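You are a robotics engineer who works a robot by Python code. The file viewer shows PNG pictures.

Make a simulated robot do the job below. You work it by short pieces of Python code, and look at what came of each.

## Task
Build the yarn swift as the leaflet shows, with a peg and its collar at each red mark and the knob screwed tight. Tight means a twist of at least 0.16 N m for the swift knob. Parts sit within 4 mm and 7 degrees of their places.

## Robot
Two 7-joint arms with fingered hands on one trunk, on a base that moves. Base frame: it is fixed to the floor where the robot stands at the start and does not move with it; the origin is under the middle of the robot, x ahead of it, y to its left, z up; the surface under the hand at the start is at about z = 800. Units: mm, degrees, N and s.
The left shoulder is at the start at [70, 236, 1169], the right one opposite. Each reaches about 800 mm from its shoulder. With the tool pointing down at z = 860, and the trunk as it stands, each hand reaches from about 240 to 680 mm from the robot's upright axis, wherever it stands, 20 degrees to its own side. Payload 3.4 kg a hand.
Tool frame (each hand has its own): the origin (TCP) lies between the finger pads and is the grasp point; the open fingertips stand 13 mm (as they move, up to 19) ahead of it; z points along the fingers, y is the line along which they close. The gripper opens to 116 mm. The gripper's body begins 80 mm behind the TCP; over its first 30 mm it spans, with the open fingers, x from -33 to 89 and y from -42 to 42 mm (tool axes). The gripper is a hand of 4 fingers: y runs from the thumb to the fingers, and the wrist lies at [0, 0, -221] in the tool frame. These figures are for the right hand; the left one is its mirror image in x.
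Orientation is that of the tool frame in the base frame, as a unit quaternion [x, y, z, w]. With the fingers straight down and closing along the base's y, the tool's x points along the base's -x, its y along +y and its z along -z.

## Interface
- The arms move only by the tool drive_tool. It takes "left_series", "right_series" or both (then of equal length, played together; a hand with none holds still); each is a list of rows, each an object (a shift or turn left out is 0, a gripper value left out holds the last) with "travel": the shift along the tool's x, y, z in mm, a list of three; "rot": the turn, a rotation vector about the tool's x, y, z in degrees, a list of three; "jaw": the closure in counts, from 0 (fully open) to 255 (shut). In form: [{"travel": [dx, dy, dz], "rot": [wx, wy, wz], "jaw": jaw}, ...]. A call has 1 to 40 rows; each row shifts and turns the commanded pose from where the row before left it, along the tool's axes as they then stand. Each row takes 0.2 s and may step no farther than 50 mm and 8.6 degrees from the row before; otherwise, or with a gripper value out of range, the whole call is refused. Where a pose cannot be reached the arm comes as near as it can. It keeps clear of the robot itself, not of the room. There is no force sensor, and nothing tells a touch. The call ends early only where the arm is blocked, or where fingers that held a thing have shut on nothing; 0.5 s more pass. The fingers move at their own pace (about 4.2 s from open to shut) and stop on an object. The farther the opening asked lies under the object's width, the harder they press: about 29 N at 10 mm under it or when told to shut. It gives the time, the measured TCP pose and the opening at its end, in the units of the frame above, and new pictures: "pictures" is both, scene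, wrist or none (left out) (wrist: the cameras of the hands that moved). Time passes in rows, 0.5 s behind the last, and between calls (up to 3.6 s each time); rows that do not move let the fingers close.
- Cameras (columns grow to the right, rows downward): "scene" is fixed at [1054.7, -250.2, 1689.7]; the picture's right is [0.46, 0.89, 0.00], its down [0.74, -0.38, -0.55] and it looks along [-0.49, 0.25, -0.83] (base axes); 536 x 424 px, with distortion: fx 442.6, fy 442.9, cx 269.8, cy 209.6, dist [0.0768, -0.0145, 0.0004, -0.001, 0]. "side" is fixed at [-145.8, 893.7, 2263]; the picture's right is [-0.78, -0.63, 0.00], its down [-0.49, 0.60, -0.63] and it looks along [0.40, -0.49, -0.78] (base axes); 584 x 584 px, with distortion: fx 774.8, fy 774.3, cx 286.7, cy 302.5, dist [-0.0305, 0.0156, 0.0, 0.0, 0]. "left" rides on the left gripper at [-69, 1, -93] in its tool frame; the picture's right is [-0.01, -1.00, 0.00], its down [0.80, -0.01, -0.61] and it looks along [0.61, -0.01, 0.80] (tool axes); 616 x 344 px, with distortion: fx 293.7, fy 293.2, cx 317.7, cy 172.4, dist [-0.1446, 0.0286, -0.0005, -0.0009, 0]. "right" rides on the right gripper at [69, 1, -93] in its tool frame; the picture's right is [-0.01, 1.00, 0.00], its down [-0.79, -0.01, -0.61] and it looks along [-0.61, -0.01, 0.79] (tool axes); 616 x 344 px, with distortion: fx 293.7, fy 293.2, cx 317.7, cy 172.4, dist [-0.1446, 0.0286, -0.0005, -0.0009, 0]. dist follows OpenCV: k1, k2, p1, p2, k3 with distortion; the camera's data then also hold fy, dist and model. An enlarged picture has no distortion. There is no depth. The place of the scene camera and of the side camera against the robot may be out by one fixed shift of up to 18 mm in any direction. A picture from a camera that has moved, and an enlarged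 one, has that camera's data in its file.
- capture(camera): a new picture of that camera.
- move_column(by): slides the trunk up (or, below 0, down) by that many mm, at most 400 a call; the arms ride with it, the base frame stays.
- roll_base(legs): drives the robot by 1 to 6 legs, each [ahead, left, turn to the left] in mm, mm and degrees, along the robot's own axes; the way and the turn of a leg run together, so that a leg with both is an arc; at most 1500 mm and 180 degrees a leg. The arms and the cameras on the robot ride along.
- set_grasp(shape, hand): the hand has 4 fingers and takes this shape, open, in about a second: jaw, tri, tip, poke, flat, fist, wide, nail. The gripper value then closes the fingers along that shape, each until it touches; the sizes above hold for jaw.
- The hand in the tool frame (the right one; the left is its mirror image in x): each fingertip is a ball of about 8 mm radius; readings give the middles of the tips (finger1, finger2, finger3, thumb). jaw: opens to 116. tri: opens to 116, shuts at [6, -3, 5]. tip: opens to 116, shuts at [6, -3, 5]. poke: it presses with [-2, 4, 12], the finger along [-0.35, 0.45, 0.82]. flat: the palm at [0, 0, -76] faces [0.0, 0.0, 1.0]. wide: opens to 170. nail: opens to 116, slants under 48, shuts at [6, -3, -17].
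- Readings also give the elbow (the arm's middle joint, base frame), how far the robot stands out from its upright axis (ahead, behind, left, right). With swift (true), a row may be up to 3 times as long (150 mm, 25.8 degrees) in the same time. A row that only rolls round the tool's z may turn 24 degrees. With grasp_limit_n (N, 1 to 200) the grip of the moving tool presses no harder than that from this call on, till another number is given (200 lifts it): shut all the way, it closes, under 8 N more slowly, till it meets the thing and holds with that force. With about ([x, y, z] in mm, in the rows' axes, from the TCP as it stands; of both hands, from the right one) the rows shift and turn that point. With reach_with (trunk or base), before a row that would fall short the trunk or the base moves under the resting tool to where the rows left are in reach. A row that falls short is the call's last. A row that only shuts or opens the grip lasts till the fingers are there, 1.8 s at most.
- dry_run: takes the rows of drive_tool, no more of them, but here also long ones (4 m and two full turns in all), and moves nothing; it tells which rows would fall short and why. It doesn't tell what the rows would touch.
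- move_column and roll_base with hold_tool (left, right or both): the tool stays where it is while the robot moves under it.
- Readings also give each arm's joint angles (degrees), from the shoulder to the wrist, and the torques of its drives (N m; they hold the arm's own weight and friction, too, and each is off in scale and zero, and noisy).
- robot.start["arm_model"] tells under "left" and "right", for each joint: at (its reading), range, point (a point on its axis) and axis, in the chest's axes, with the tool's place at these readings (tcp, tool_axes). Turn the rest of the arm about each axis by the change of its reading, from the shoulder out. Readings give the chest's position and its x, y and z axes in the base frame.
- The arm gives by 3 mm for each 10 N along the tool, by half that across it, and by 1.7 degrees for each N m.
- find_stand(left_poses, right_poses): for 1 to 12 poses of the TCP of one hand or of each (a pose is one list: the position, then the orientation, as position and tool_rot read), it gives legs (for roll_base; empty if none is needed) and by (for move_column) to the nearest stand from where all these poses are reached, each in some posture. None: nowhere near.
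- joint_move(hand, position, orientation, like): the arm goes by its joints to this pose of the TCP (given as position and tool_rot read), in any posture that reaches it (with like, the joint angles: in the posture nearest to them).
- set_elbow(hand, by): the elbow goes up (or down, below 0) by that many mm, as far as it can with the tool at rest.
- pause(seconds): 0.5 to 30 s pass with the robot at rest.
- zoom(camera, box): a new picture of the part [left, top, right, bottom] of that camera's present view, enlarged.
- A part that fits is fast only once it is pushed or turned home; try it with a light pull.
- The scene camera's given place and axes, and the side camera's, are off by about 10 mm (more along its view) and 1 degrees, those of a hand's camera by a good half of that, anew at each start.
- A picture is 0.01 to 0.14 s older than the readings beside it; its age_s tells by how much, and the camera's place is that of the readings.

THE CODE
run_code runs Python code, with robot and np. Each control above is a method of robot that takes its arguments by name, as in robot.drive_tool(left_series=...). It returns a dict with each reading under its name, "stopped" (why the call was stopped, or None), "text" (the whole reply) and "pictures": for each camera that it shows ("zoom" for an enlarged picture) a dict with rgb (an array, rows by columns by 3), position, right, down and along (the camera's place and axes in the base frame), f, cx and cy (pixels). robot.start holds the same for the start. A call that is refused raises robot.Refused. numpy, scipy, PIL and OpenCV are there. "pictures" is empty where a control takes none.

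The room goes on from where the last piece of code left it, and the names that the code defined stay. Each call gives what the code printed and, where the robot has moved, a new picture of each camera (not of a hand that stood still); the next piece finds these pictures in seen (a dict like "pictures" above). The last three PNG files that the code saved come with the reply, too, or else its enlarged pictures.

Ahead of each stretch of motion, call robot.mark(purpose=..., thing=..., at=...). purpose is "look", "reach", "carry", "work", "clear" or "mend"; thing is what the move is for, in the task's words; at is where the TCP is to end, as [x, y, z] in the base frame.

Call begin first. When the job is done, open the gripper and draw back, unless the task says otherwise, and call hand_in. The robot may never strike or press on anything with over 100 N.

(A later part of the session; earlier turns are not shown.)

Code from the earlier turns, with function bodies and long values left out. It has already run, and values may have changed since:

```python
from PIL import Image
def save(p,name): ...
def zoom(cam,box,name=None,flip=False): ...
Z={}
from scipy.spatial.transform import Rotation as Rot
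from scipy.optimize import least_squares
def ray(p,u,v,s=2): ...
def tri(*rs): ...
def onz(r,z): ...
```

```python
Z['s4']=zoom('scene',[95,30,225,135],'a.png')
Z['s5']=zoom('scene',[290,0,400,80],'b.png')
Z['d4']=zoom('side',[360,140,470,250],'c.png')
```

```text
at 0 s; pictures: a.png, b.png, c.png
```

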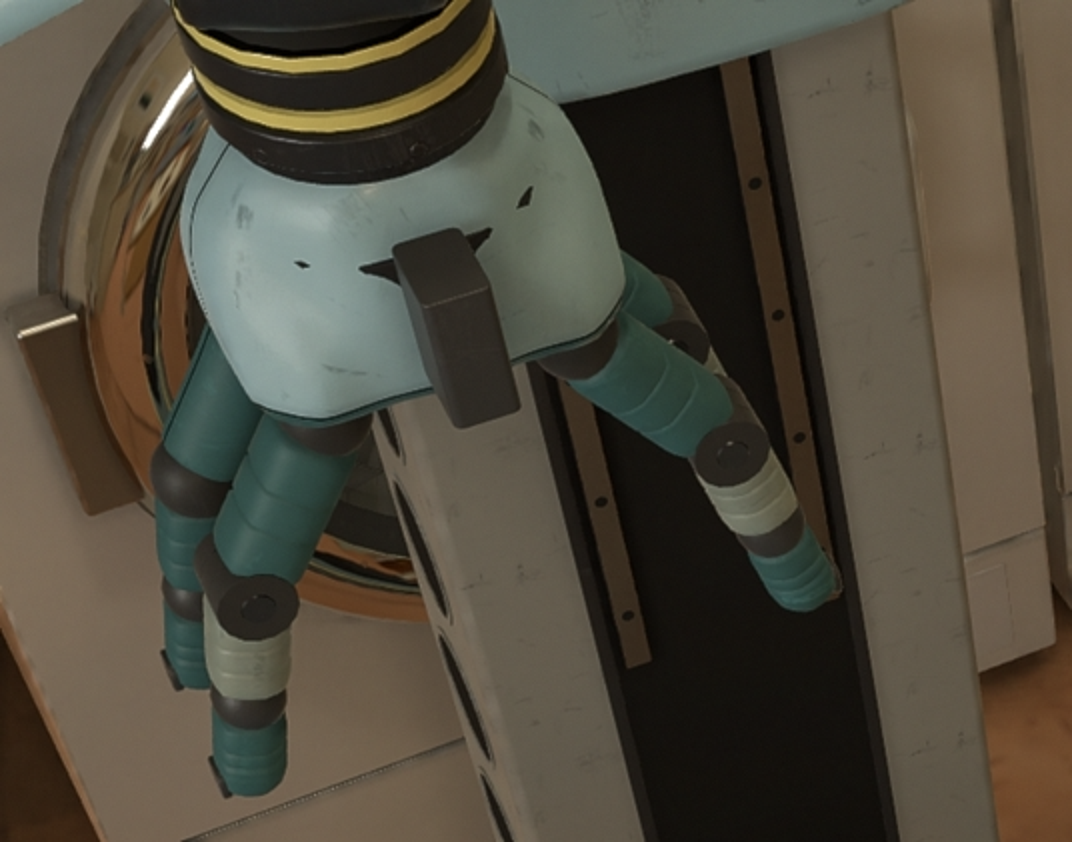

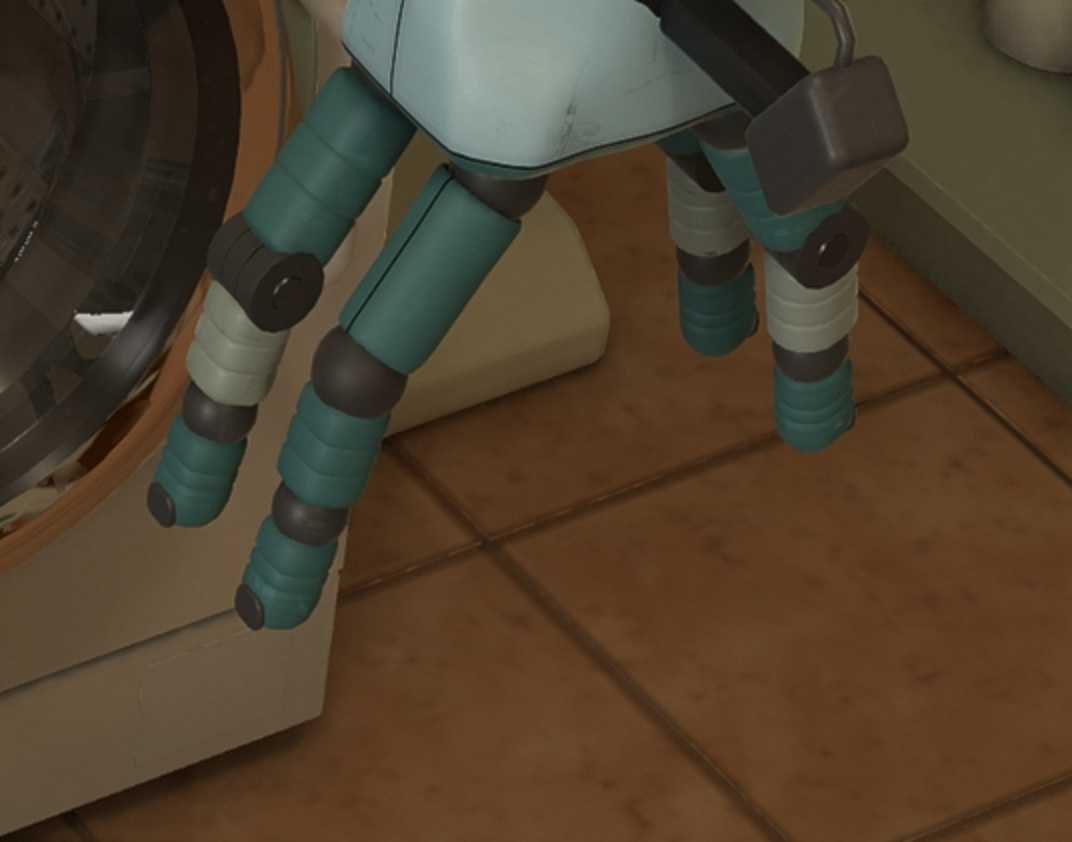

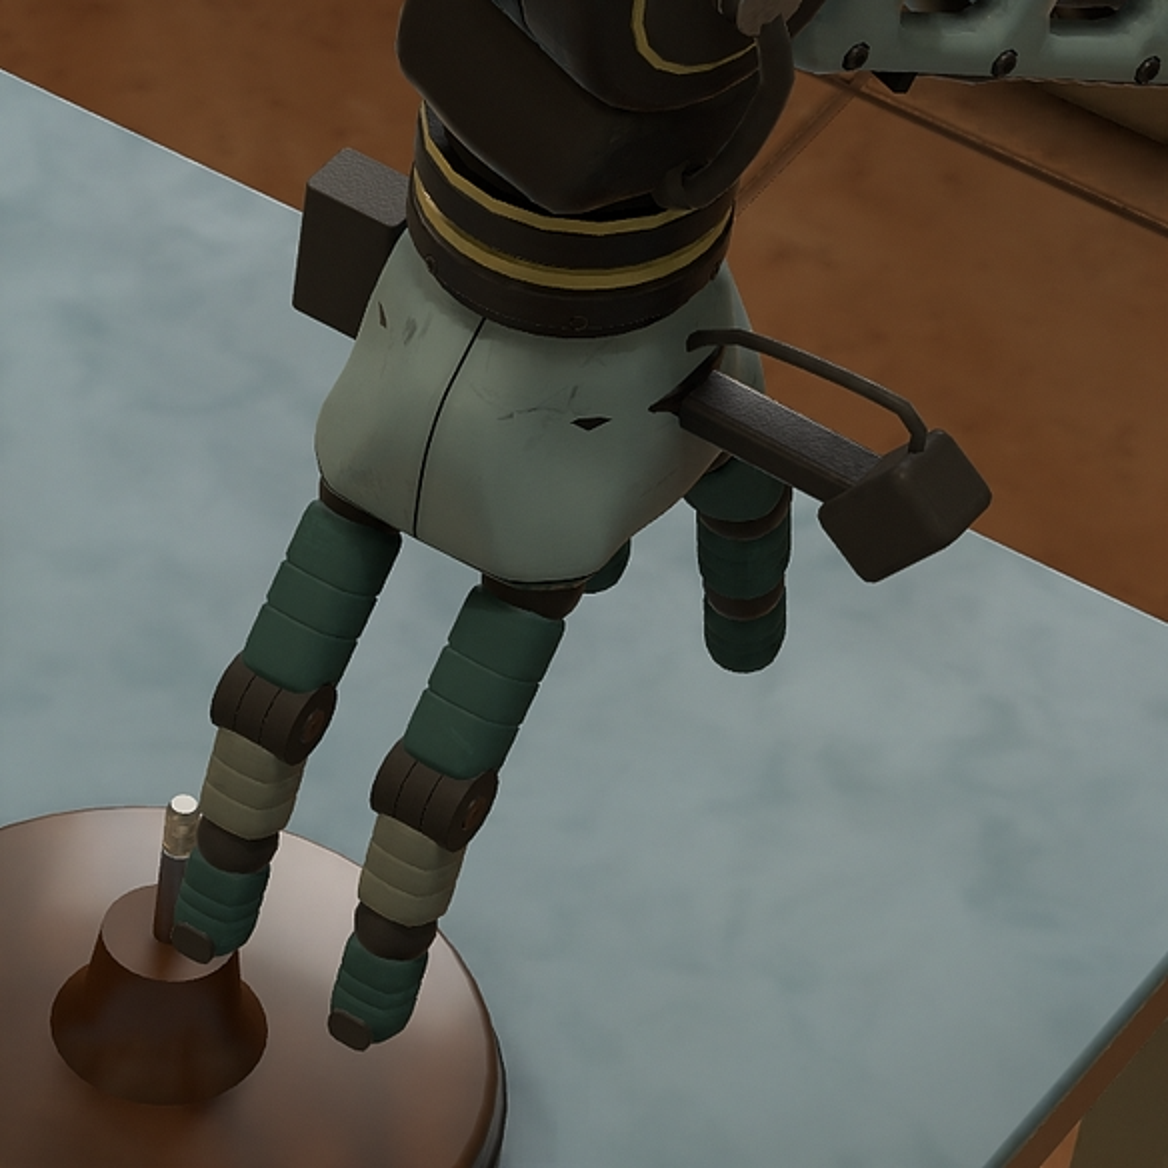

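```python
Z['r0']=zoom('right',[0,0,616,344],'a.png')
Z['l0']=zoom('left',[0,0,616,344],'b.png')
for k in ['r0','l0']: print(k,Z[k]['rgb'].shape,{a:b for a,b in Z[k].items() if a!='rgb'})
for k,p in robot.start['pictures'].items(): print(k,{a:b for a,b in p.items() if a!='rgb'})
```

```text
r0 (346, 616, 3) {'position': array([ 342.8, -156.4, 1197.5]), 'right': array([0.01, 1.  , 0.  ]), 'down': array([ 0.8 , -0.01,  0.61]), 'along': array([ 0.61, -0.  , -0.8 ]), 'f': 241.2, 'cx': 317.0, 'cy': 173.1, 'age_s': 0.051}
l0 (346, 616, 3) {'position': array([ 477.1,  249.4, 1200.1]), 'right': array([ 0.01, -1.  ,  0.  ]), 'down': array([-0.79, -0.01,  0.61]), 'along': array([-0.61, -0.01, -0.79]), 'f': 241.2, 'cx': 317.0, 'cy': 173.1, 'age_s': 0.049}
scene {'position': array([1054.7, -250.2, 1689.7]), 'right': array([0.46, 0.89, 0.  ]), 'down': array([ 0.74, -0.38, -0.55]), 'along': array([-0.49,  0.25, -0.83]), 'f': 442.6, 'cx': 269.8, 'cy': 209.6, 'fy': 442.9, 'dist': array([ 0.08, -0.01,  0.  , -0.  ,  0.  ]), 'model': 'radial', 'age_s': 0.093}
right {'position': array([ 342.8, -156.4, 1197.5]), 'right': array([0.01, 1.  , 0.  ]), 'down': array([ 0.8 , -0.01,  0.61]), 'along': array([ 0.61, -0.  , -0.8 ]), 'f': 293.7, 'cx': 317.7, 'cy': 172.4, 'fy': 293.2, 'dist': array([-0.14,  0.03, -0.  , -0.  ,  0.  ]), 'model': 'radial', 'age_s': 0.051}
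left {'position': array([ 477.1,  249.4, 1200.1]), 'right': array([ 0.01, -1.  ,  0.  ]), 'down': array([-0.79, -0.01,  0.61]), 'along': array([-0.61, -0.01, -0.79]), 'f': 293.7, 'cx': 317.7, 'cy': 172.4, 'fy': 293.2, 'dist': array([-0.14,  0.03, -0.  , -0.  ,  0.  ]), 'model': 'radial', 'age_s': 0.049}
side {'position': array([-145.8,  893.7, 2263. ]), 'right': array([-0.78, -0.63,  0.  ]), 'down': array([-0.49,  0.6 , -0.63]), 'along': array([ 0.4 , -0.49, -0.78]), 'f': 774.8, 'cx': 286.7, 'cy': 302.5, 'fy': 774.3, 'dist': array([-0.03,  0.02,  0.  ,  0.  ,  0.  ]), 'model': 'radial', 'age_s': 0.075}
at 0 s; pictures: a.png, b.png
```

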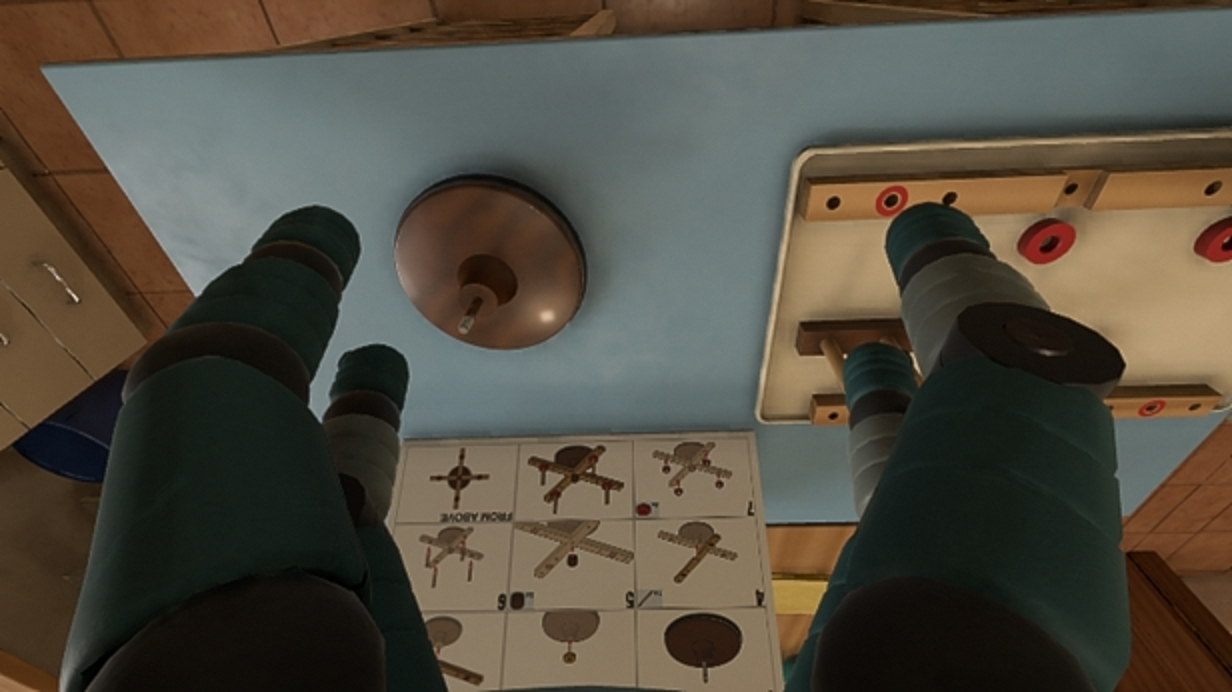

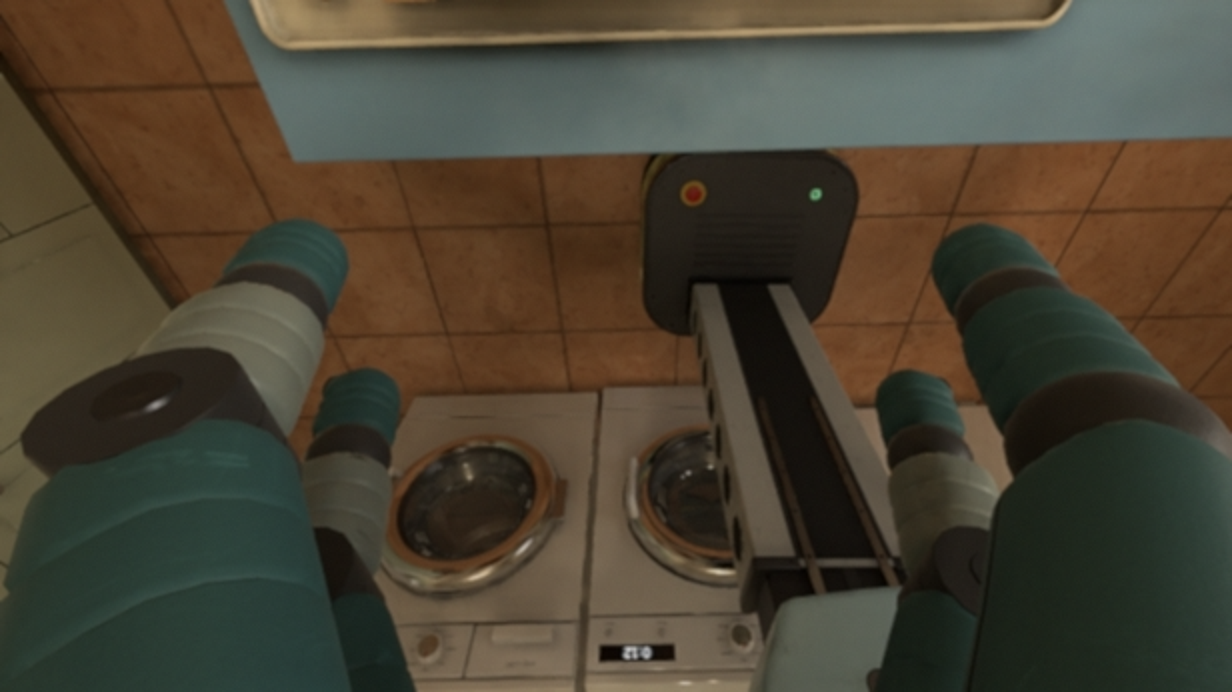

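```python
def sheet(items,name,cols=3,size=400):
    # items: (key,cam,center(u,v),half)
    ims=[]
    for key,cam,(u,v),h in items:
        W,H={'scene':(536,424),'side':(584,584)}.get(cam,(616,344))
        u=min(max(u,h),W-h); v=min(max(v,h),H-h)
        p=zoom(cam,[u-h,v-h,u+h,v+h]); 
        im=p['rgb']; hh,ww=im.shape[:2]; x0=(ww-hh)//2
        im=im[:,x0:x0+hh]; s=size/hh
        i=len(ims); ox,oy=(i%cols)*size,(i//cols)*size
        q=dict(p); q['f']=p['f']*s; q['cx']=(p['cx']-x0+.5)*s-.5+ox; q['cy']=(p['cy']+.5)*s-.5+oy; q['s']=1; q['cam']=cam
        Z[key]=q
        ims.append(np.array(Image.fromarray(im).resize((size,size),Image.BICUBIC)))
    rows=(len(ims)+cols-1)//cols
    out=np.zeros((rows*size,cols*size,3),np.uint8)
    for i,im in enumerate(ims): out[(i//cols)*size:(i//cols+1)*size,(i%cols)*size:(i%cols+1)*size]=im
    for key,*_ in items: Z[key]['rgb']=out
    Image.fromarray(out).save(name)
sheet([('t1','scene',(396,99),35),('t2','side',(222,522),48),('t3','left',(126,68),29),('t4','side',(489,208),48),('t5','right',(17,31),29),('t6','side',(24,370),48)],'a.png')
Z['d5']=zoom('side',[330,400,514,584],'b.png')
Z['s6']=zoom('scene',[130,110,270,220],'c.png')
```

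```text
at 0 s; pictures: a.png, b.png, c.png
```

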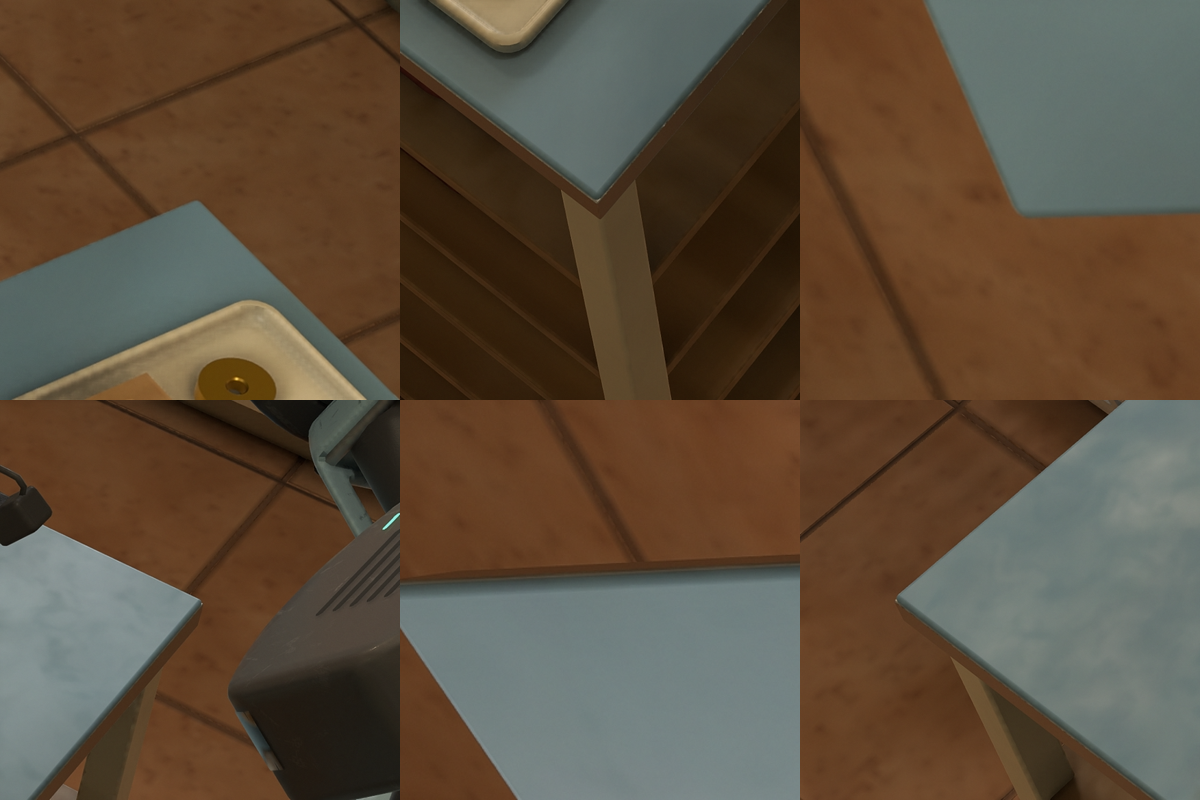

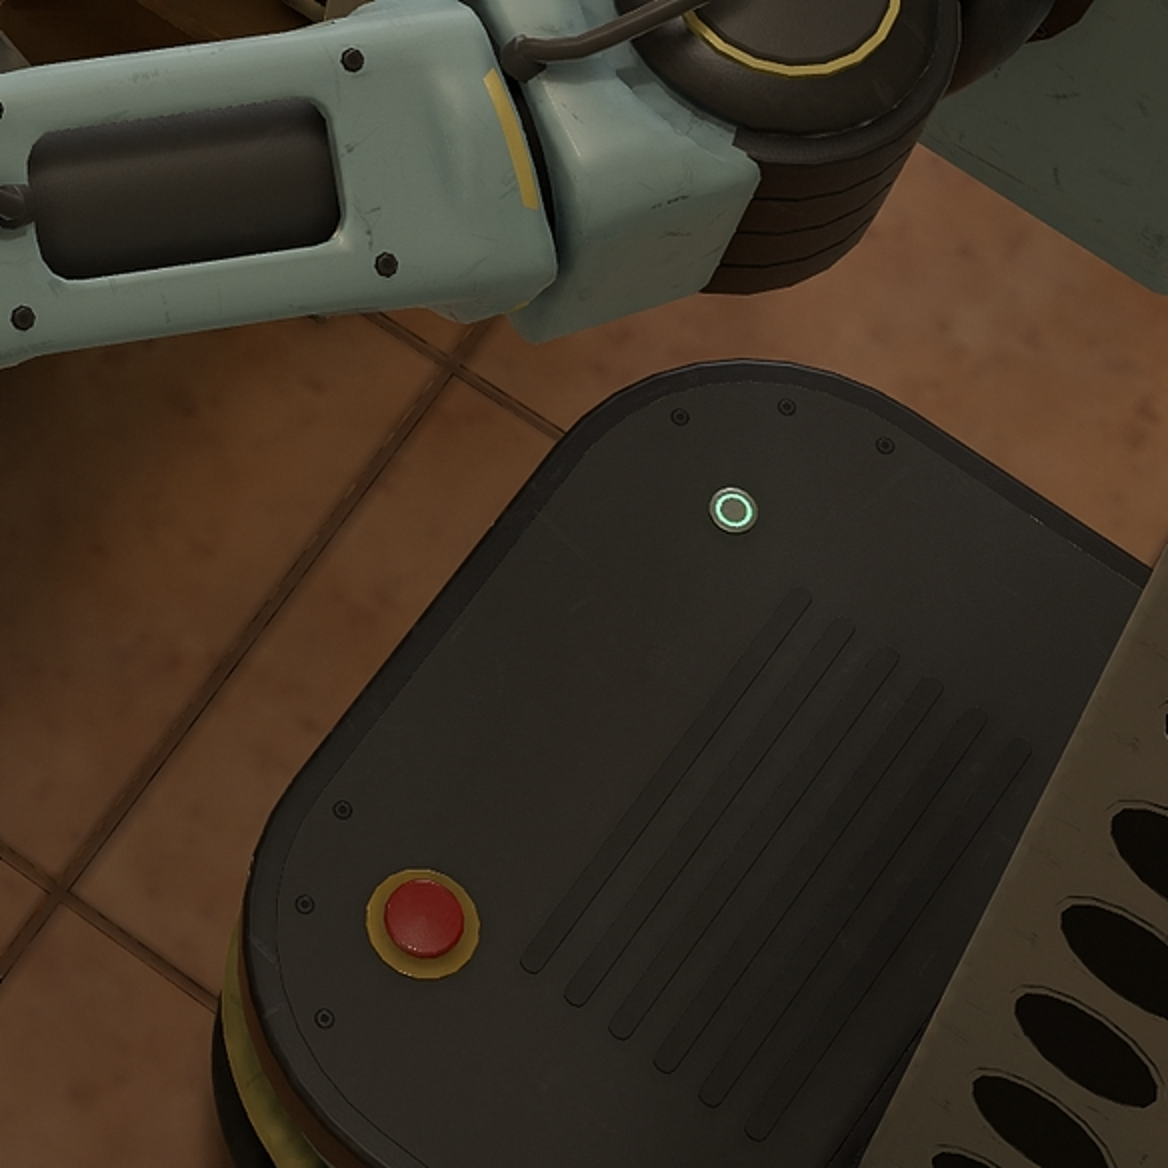

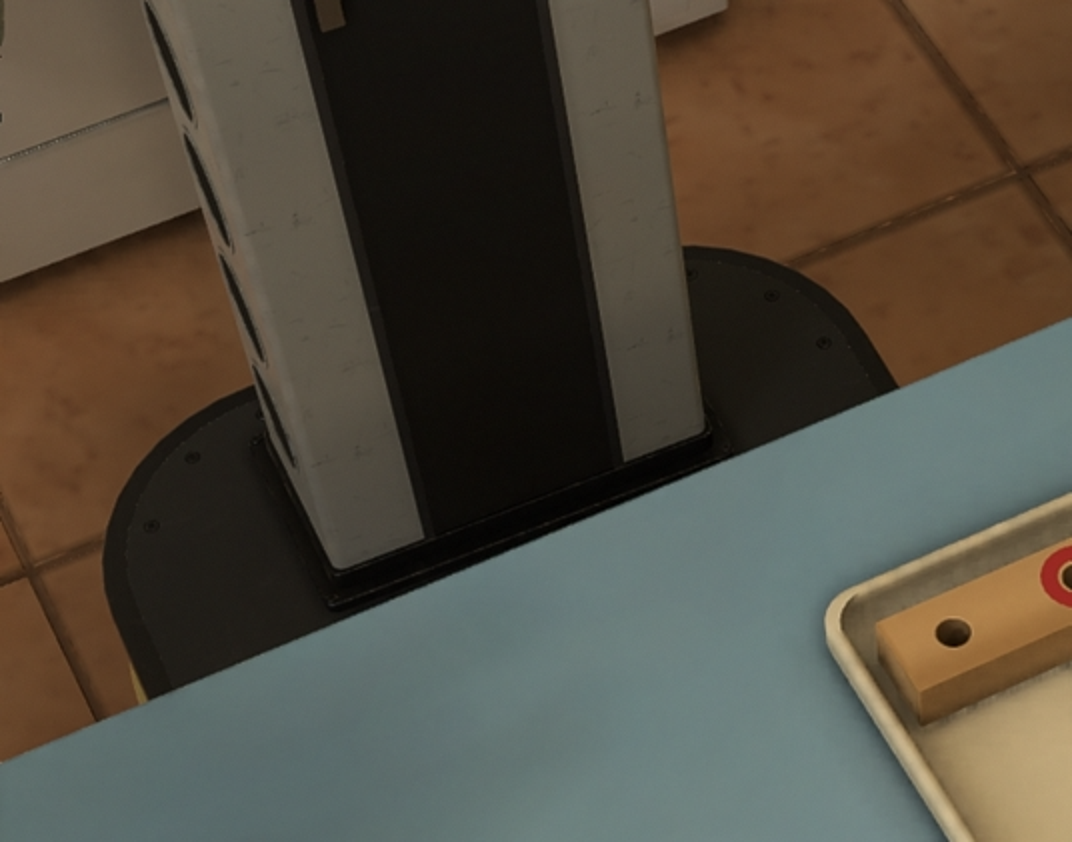

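```python
for k,p in Z.items():
    if 'cam' not in p: p['cam']={'s':'scene','d':'side','r':'right','l':'left'}[k[0]]; p['s']=2
    p['t']=0.0
ST={0.0:robot.start}; cur=robot.start
def zoom(cam,box,name=None,flip=False):
    z=robot.zoom(camera=cam,box=[int(round(b)) for b in box]); p=dict(z['pictures']['zoom']); p['cam']=cam; p['s']=2; p['t']=cur['time_s']
    if name:
        im=p['rgb']
        Image.fromarray(im).resize((im.shape[1]*2,im.shape[0]*2),Image.BICUBIC).save(name)
    return p
def pose(r,h): return np.array(r[h+'_position'],float),Rot.from_quat(r[h+'_tool_rot']).as_matrix()
OBS=[]  # (pic, name, u, v, sigma px (shown))
def ob(k,sig=1.5,**kw):
    for n,uv in kw.items(): OBS.append((k,n,uv[0],uv[1],sig))
KNOWN={}
for h,sg in (('right',1),('left',-1)):
    P,R=pose(robot.start,h)
    for i,t in enumerate([[19,66,5],[-19,66,5],[-19,-66,5],[19,-66,5]]):
        KNOWN[f'{h[0]}f{i+1}']=(P+R@(np.array(t)*[sg,1,1]),0.7)
ob('s4',4,rf3=(250,760),rf4=(199,654),rf2=(801,576))
ob('s5',4,lf4=(281,591),lf3=(190,489),lf1=(812,412),lf2=(716,318))
ob('d4',4,rf2=(215,919),rf1=(372,1003),rf4=(745,633))
ob('r0',8,rf4=(310,250),rf3=(370,380),rf1=(936,248),rf2=(881,378))
ob('l0',8,lf1=(294,266),lf2=(359,405),lf4=(988,270),lf3=(916,406))
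ob('s1',pin=(400,279),sh=(443,367)); ob('d1',pin=(610,299),sh=(594,441)); ob('r1',pin=(537,579),sh=(581,490))
ob('s2',washer=(405,167),c1=(274,349),c2=(331,674),L3=(264,198),L2=(157,245),L1=(47,294),U3=(855,645),U2=(744,701),U1=(630,760),p4=(92,556))
ob('d2',washer=(765,861),c1=(856,538),c2=(711,195),L3=(913,696),L2=(1014,587),L1=(1112,481),U3=(199,381),U2=(306,280),U1=(409,182))
ob('s3',Lm3=(179,212),Lm2=(286,165),Lm1=(390,119),L0=(611,37),c3=(688,114),c4=(577,249),p1=(440,347),p2=(586,279),p3=(728,213),p4=(865,150),Um3=(642,665),Um2=(754,607),Um1=(863,552))
ob('d3',Lm3=(961,439),Lm2=(878,530),Lm1=(792,623),Um3=(289,186),Um2=(201,270),Um1=(110,356),p2=(449,227),p3=(335,340),p4=(217,456))
ob('r2',Lm3=(170,288),Lm2=(329,282),Lm1=(487,275),L0=(818,249),L1=(1205,247),c3=(760,399))
ob('r3',Um3=(173,439),U2=(1052,418),U3=(1170,415))
ob('t1',2,T1=(198,200)); ob('t2',2,T1=(598,203)); ob('t3',3,T1=(1018,216)); ob('t4',2,T2=(202,602)); ob('r0',2,T2=(41,67)); ob('t6',2,T3=(896,600))
ob('d5',led=(733,510),btn=(424,917)); ob('l0',led=(815,194),btn=(693,193))
ob('d5',F1=(61,894),F2=(453,368)); ob('t1',F3=(76,132)); ob('s6',F4=(1019,171))
SAMEZ=[(['L1','L2','L3','Lm1','Lm2','Lm3','U1','U2','U3','Um1','Um2','Um3'],.1),(['c1','c2','c3','c4'],.1),(['p1','p2','p3','p4'],.1),(['T1','T2','T3'],.5)]
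SAMEXY=[('pin','sh',.1)]
FIXZ={'F1':0,'F2':0,'F3':0,'F4':0}
CAMS=['scene','side','left','right']; CAL={c:np.zeros(6) for c in CAMS}; PT={}; DP={}
def camRt(p,cal=None,dp=None):
    cal=CAL if cal is None else cal; dp=DP if dp is None else dp
    R=np.stack([p['right'],p['down'],p['along']],1); c=cal[p['cam']]+dp.get((p['cam'],p['t']),0)
    return R@Rot.from_rotvec(np.radians(c[3:])).as_matrix(), np.array(p['position'])+R@c[:3]
def proj(p,X,Rt=None):
    R,o=camRt(p) if Rt is None else Rt
    q=(np.asarray(X,float)-o)@R; s=p['s']
    return (np.stack([p['cx']+p['f']*q[...,0]/q[...,2],p['cy']+p['f']*q[...,1]/q[...,2]],-1)+.5)*s-.5
def ray(p,u,v):
    if isinstance(p,str): p=Z[p]
    s=p['s']; u=(u+.5)/s-.5; v=(v+.5)/s-.5
    R,o=camRt(p); d=R@np.array([(u-p['cx'])/p['f'],(v-p['cy'])/p['f'],1])
    return o,d/np.linalg.norm(d)
def BA(verbose=True,sp=.3,sr=.08):
    global CAL,DP
    names=sorted({o[1] for o in OBS}); poses=sorted({(Z[o[0]]['cam'],Z[o[0]]['t']) for o in OBS if Z[o[0]]['cam'] in('left','right')})
    for n in names:
        if n not in PT:
            rs=[ray(o[0],o[2],o[3]) for o in OBS if o[1]==n]
            PT[n]=KNOWN[n][0] if n in KNOWN else tri(*rs)[0] if len({tuple(r[0].round()) for r in rs})>1 else onz(rs[0],FIXZ.get(n,820))
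    x0=np.concatenate([CAL[c] for c in CAMS]+[DP.get(k,np.zeros(6)) for k in poses]+[PT[n] for n in names])
    def un(x):
        return {c:x[6*i:6*i+6] for i,c in enumerate(CAMS)},{k:x[24+6*i:30+6*i] for i,k in enumerate(poses)},dict(zip(names,x[24+6*len(poses):].reshape(-1,3)))
    by={}
    for o in OBS: by.setdefault(o[0],[]).append(o)
    def f(x):
        cal,dp,pt=un(x); r=[]
        for k,os_ in by.items():
            uv=proj(Z[k],np.array([pt[o[1]] for o in os_]),camRt(Z[k],cal,dp))
            r.append(((uv-np.array([o[2:4] for o in os_]))/np.array([o[4] for o in os_])[:,None]).ravel())
        for c in CAMS: r.append(cal[c]/(np.array([13,13,18,1,1,1]) if c in('scene','side') else np.array([4,4,6,.6,.6,.6])))
        for k in poses: r.append(dp[k]/np.array([sp]*3+[sr]*3))
        for n,(X,s) in KNOWN.items():
            if n in pt: r.append((pt[n]-X)/s)
        for g,s in SAMEZ:
            z=np.array([pt[n][2] for n in g if n in pt]); r.append((z-z.mean())/s)
        for a,b,s in SAMEXY: r.append((pt[a]-pt[b])[:2]/s)
        for n,z in FIXZ.items(): r.append([(pt[n][2]-z)/1])
        return np.concatenate(r)
    s=least_squares(f,x0,loss='soft_l1',f_scale=2)
    CAL,DP,pt=un(s.x); PT.update(pt)
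    sd=np.sqrt(np.diag(np.linalg.pinv(s.jac.T@s.jac))); a,b,c=un(sd)
    print('cost',round(s.cost,1),len(s.fun)-len(x0))
    for k in CAMS: print(k,CAL[k],a[k])
    for o in OBS:
        e=proj(Z[o[0]],PT[o[1]])-o[2:4]
        if np.abs(e).max()>2*o[4]: print('  big',o[:2],e)
    if verbose:
        for n in (names if verbose is True else verbose):
            if n not in KNOWN: print(n,PT[n],c[n])
BA()
```

```text
cost 12.5 106
scene [-0.36 -1.05 -2.14 -0.25  0.   -0.39] [2.63 2.14 1.95 0.13 0.14 0.12]
side [ 0.51 -2.36 -0.82 -0.68 -0.73 -0.01] [3.76 3.87 4.51 0.14 0.13 0.13]
left [-1.43 -4.18 14.48 -0.04  0.28  0.38] [1.29 1.21 1.3  0.34 0.29 0.34]
right [ 2.14  2.71  2.28  0.17 -0.24 -0.04] [0.87 1.   0.82 0.15 0.13 0.15]
F1 [309.87 127.     0.  ] [3.27 2.53 1.  ]
F2 [ 321.21 -219.7     0.  ] [3.13 2.5  1.  ]
F3 [-396.1  1140.84    0.  ] [5.36 5.14 1.  ]
F4 [-373.03  444.23   -0.  ] [4.57 3.76 1.  ]
L0 [481.27 190.99 813.58] [0.9  1.15 1.68]
L1 [478.12 291.24 823.75] [1.04 1.2  1.42]
L2 [476.62 336.37 823.77] [1.13 1.28 1.42]
L3 [475.24 381.31 823.76] [1.22 1.39 1.42]
Lm1 [484.49  90.75 823.76] [0.73 0.77 1.42]
Lm2 [486.03  45.74 823.77] [0.69 0.71 1.42]
Lm3 [487.58   0.45 823.76] [0.67 0.66 1.42]
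T1 [353.92 513.35 794.54] [1.73 1.7  2.1 ]
T2 [ 391.38 -589.96  794.51] [1.79 2.97 2.22]
T3 [950.48 532.49 794.52] [2.39 2.89 2.22]
U1 [716.35 348.23 823.76] [1.07 1.78 1.42]
U2 [714.82 393.42 823.78] [1.13 1.86 1.42]
U3 [713.7  438.31 823.75] [1.21 1.97 1.42]
Um1 [722.37 147.66 823.76] [0.9  1.38 1.42]
Um2 [723.57 102.74 823.77] [0.89 1.3  1.42]
Um3 [725.13  57.6  823.76] [0.88 1.18 1.42]
btn [134.75 123.55 252.75] [ 2.82  4.77 13.11]
c1 [527.45 350.64 815.67] [1.12 1.4  1.5 ]
c2 [645.12 289.91 815.67] [0.98 1.5  1.5 ]
c3 [528.13 196.7  815.64] [0.9  1.14 1.51]
c4 [563.88 127.29 815.66] [0.98 1.13 1.51]
led [ 133.66 -116.97  251.85] [ 2.97  8.08 16.56]
p1 [627.52  29.27 905.12] [0.87 1.02 1.12]
p2 [625.99  85.5  905.12] [0.75 1.05 1.12]
p3 [624.05 141.52 905.11] [0.77 1.14 1.12]
p4 [622.14 197.46 905.12] [0.8  1.21 1.12]
pin [ 554.38 -285.99  901.54] [0.93 0.79 1.13]
sh [ 554.39 -286.    858.84] [0.93 0.79 1.28]
washer [477.33 442.61 811.75] [1.34 1.55 1.68]
at 0 s; pictures: none, as the robot has not moved
```

```python
def P(k,u,v,z): return onz(ray(k,u,v),z)
def zat(k,u,v,xy):
    o,d=ray(k,u,v); t=np.dot(np.array(xy[:2])-o[:2],d[:2])/np.dot(d[:2],d[:2]); return (o+t*d)
zb=823.76
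a=P('d2',909,768,zb); print('bar corner',a,'bottom',zat('d2',912,806,a), 'other corner',P('d2',831,721,zb))
a=P('d2',189,451,zb); print('bar corner',a,'bottom',zat('d2',199,486,a), 'other corner',P('d2',118,404,zb))
a=P('s3',617,727,zb); print('bar corner',a,'bottom',zat('s3',611,747,a), 'other corner',P('s3',569,658,zb))
a=P('s3',149,262,zb); print('bar corner',a,'bottom',zat('s3',153,289,a), 'other corner',P('s3',115,207,zb))
print('washer d',np.linalg.norm(P('d2',702,861,811.7)-P('d2',829,861,811.7)),np.linalg.norm(P('d2',747,861,811.7)-P('d2',783,861,811.7)))
print('collar d',np.linalg.norm(P('d2',791,538,815.7)-P('d2',920,538,815.7)),np.linalg.norm(P('d2',827,538,815.7)-P('d2',884,538,815.7)))
print('peg d',np.linalg.norm(P('d3',194,464,903)-P('d3',242,460,903)))
print('holder',tri(ray('s2',144,720),ray('d2',874,68)),tri(ray('s2',92,657),ray('d2',945,111)))
a=tri(ray('s2',144,720),ray('d2',874,68))[0]; print(zat('d2',877,97,a))
print('knob',tri(ray('s2',605,364),ray('d2',496,622)),tri(ray('s2',590,395),ray('d2',504,650)),np.linalg.norm(P('d2',440,622,825)-P('d2',552,622,825)))
print('rim corners',tri(ray('s2',424,60),ray('d2',765,1045)),tri(ray('s2',1006,636),ray('d2',41,500)),tri(ray('s3',81,192),ray('d3',1092,465)))
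print('base front',P('d5',430,610,252),P('d5',215,1050,120))
sheet([('k1','scene',(427,160),35),('k2','side',(163,427),48),('k3','scene',(402,133),35),('k4','side',(200,458),48)],'a.png',2,600)
zoom('side',[290,95,330,135],'b.png');
Z['s7']=zoom('scene',[100,280,380,424],'c.png')
```

```text
bar corner [460.61 399.12 823.76] bottom [461.18 399.83 801.1 ] other corner [488.18 402.22 823.76]
bar corner [698.03 457.28 823.76] bottom [698.28 457.76 803.94] other corner [726.62 459.54 823.76]
bar corner [741.05  38.63 823.76] bottom [740.78  38.33 807.98] other corner [711.9   37.2  823.76]
bar corner [502.81 -19.16 823.76] bottom [503.16 -18.33 805.97] other corner [474.79 -19.75 823.76]
washer d 36.21363747949002 10.265302693212519
collar d 38.1732337456405 16.867242590971504
peg d 14.499767392913087
holder (array([635.78, 225.17, 820.96]), [np.float64(0.0), np.float64(0.0)]) (array([608.05, 223.57, 820.8 ]), [np.float64(0.7), np.float64(0.7)])
[636.01 225.44 805.13]
knob (array([586.42, 440.09, 822.9 ]), [np.float64(0.1), np.float64(0.1)]) (array([586.2 , 440.1 , 806.62]), [np.float64(0.1), np.float64(0.1)]) 32.629144757671426
rim corners (array([437.9 , 482.14, 810.17]), [np.float64(1.7), np.float64(1.7)]) (array([727.38, 493.14, 811.06]), [np.float64(0.2), np.float64(0.2)]) (array([454.2 , -25.19, 811.4 ]), [np.float64(0.3), np.float64(0.3)])
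base front [211.02   7.47 252.  ] [190.47 180.9  120.  ]
at 0 s; pictures: a.png, b.png, c.png
```

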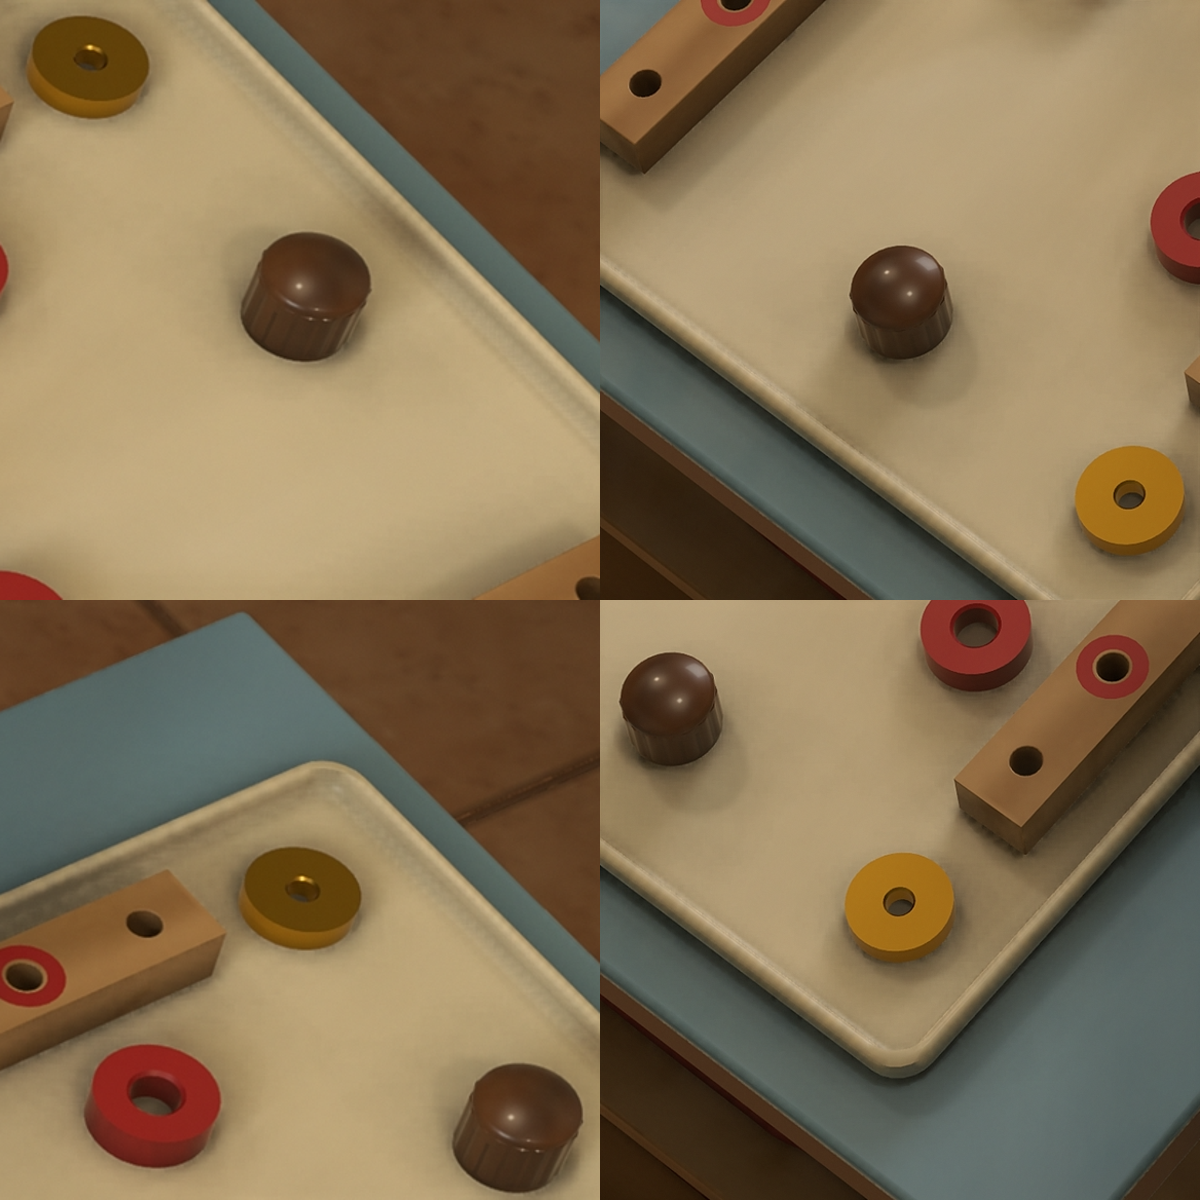

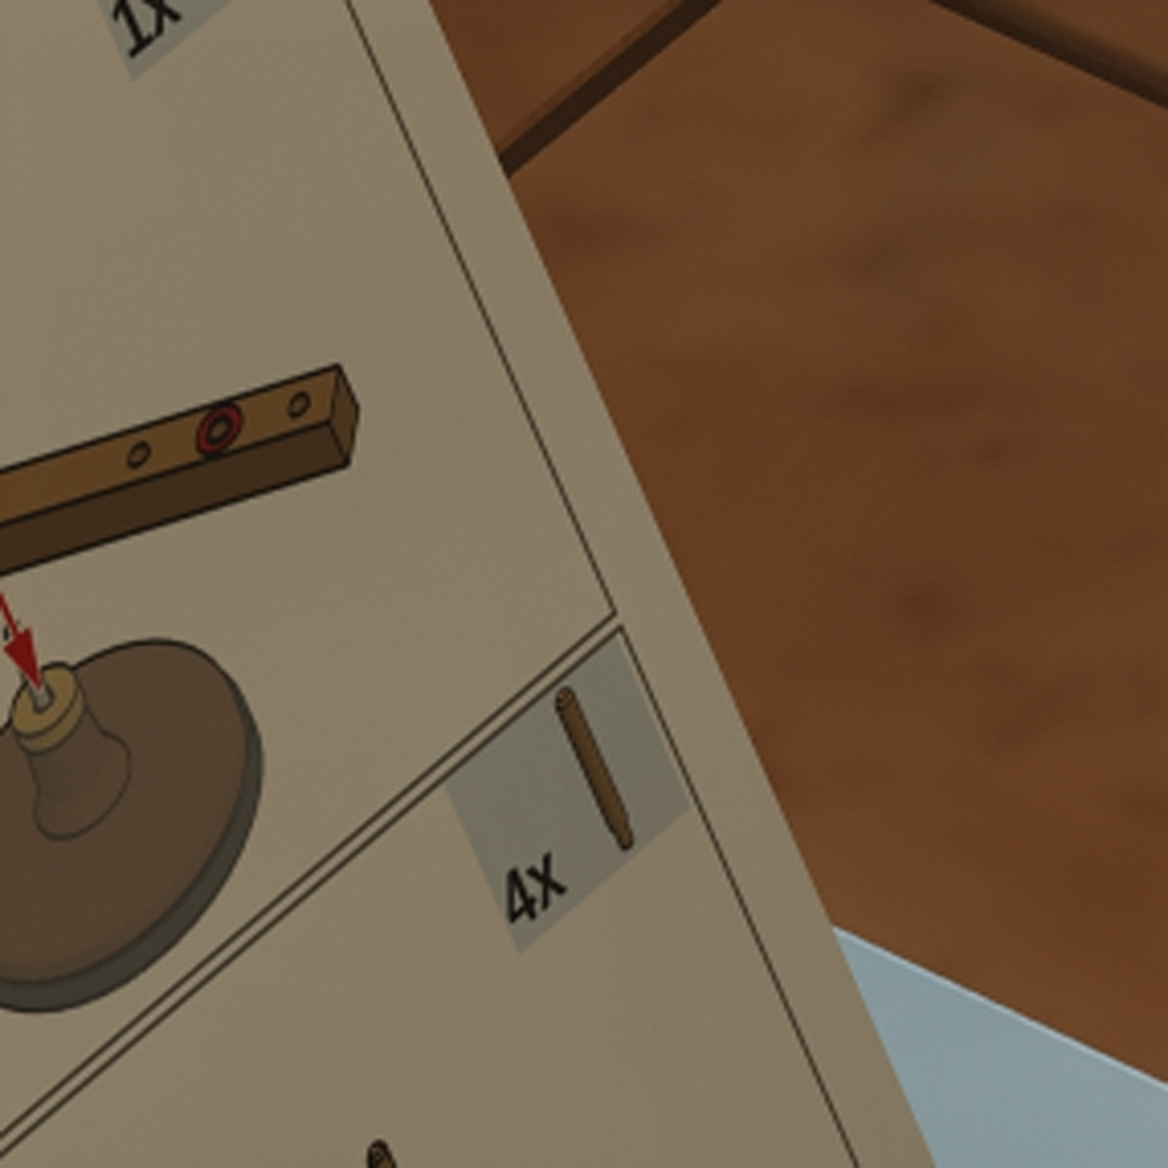

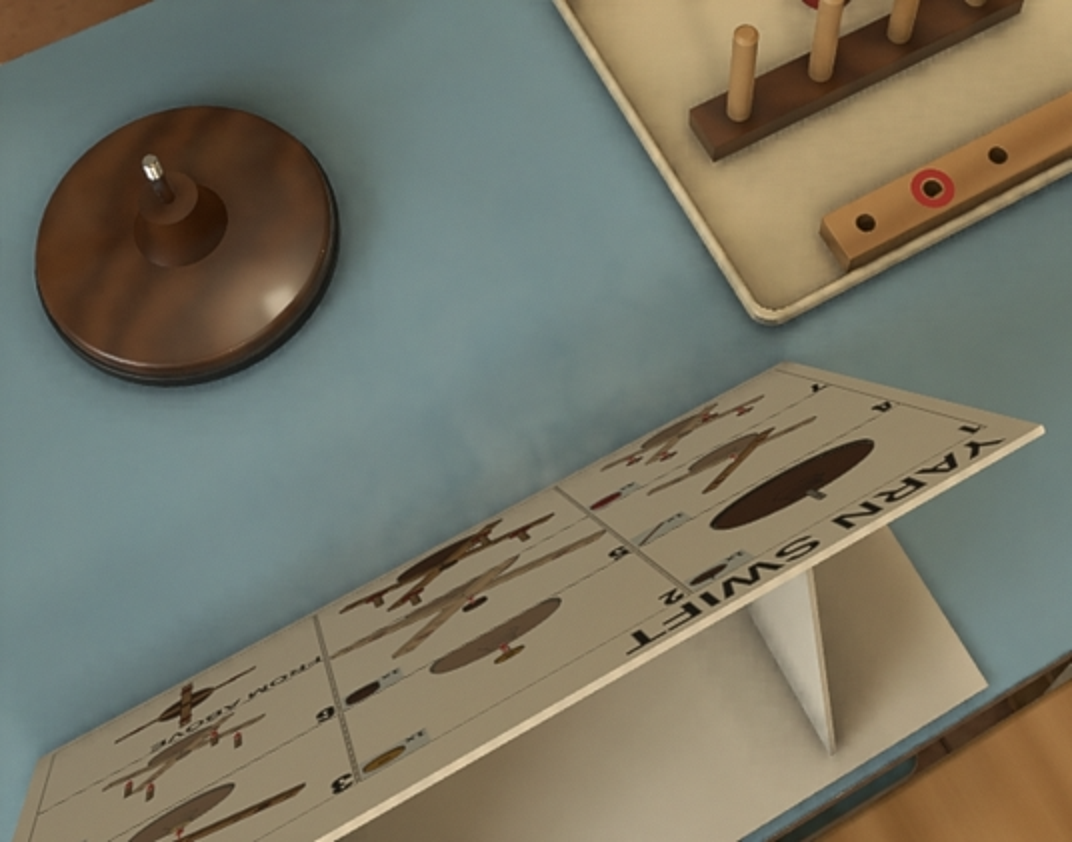

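```python
Z['d6']=zoom('side',[300,200,520,420],'a.png')
Z['d7']=zoom('side',[180,70,370,260])
print('leaflet bottom',P('s7',779,364,800),P('s7',47,752,800))
print('leaflet top left',tri(ray('s7',1044,428),ray('d7',38,556)))
print('base outline',[P('d5',*uv,252)[:2] for uv in [(430,610),(300,770),(255,860),(245,930),(260,1020),(310,1095),(400,1160)]])
print('swift base r',np.linalg.norm(P('d1',188,600,806)-P('d1',967,630,806))/2)
```

```text
leaflet bottom [768.77 -21.13 800.  ] [ 782.07 -436.13  800.  ]
leaflet top left (array([ 921.06,  -12.78, 1065.24]), [np.float64(0.6), np.float64(0.6)])
base outline [array([211.02,   7.47]), array([212.71, 103.46]), array([204.38, 148.14]), array([189.9 , 175.52]), array([162.7 , 202.65]), array([128.56, 214.99]), array([ 84.76, 213.43])]
swift base r 85.23466418555735
at 0 s; pictures: a.png
```

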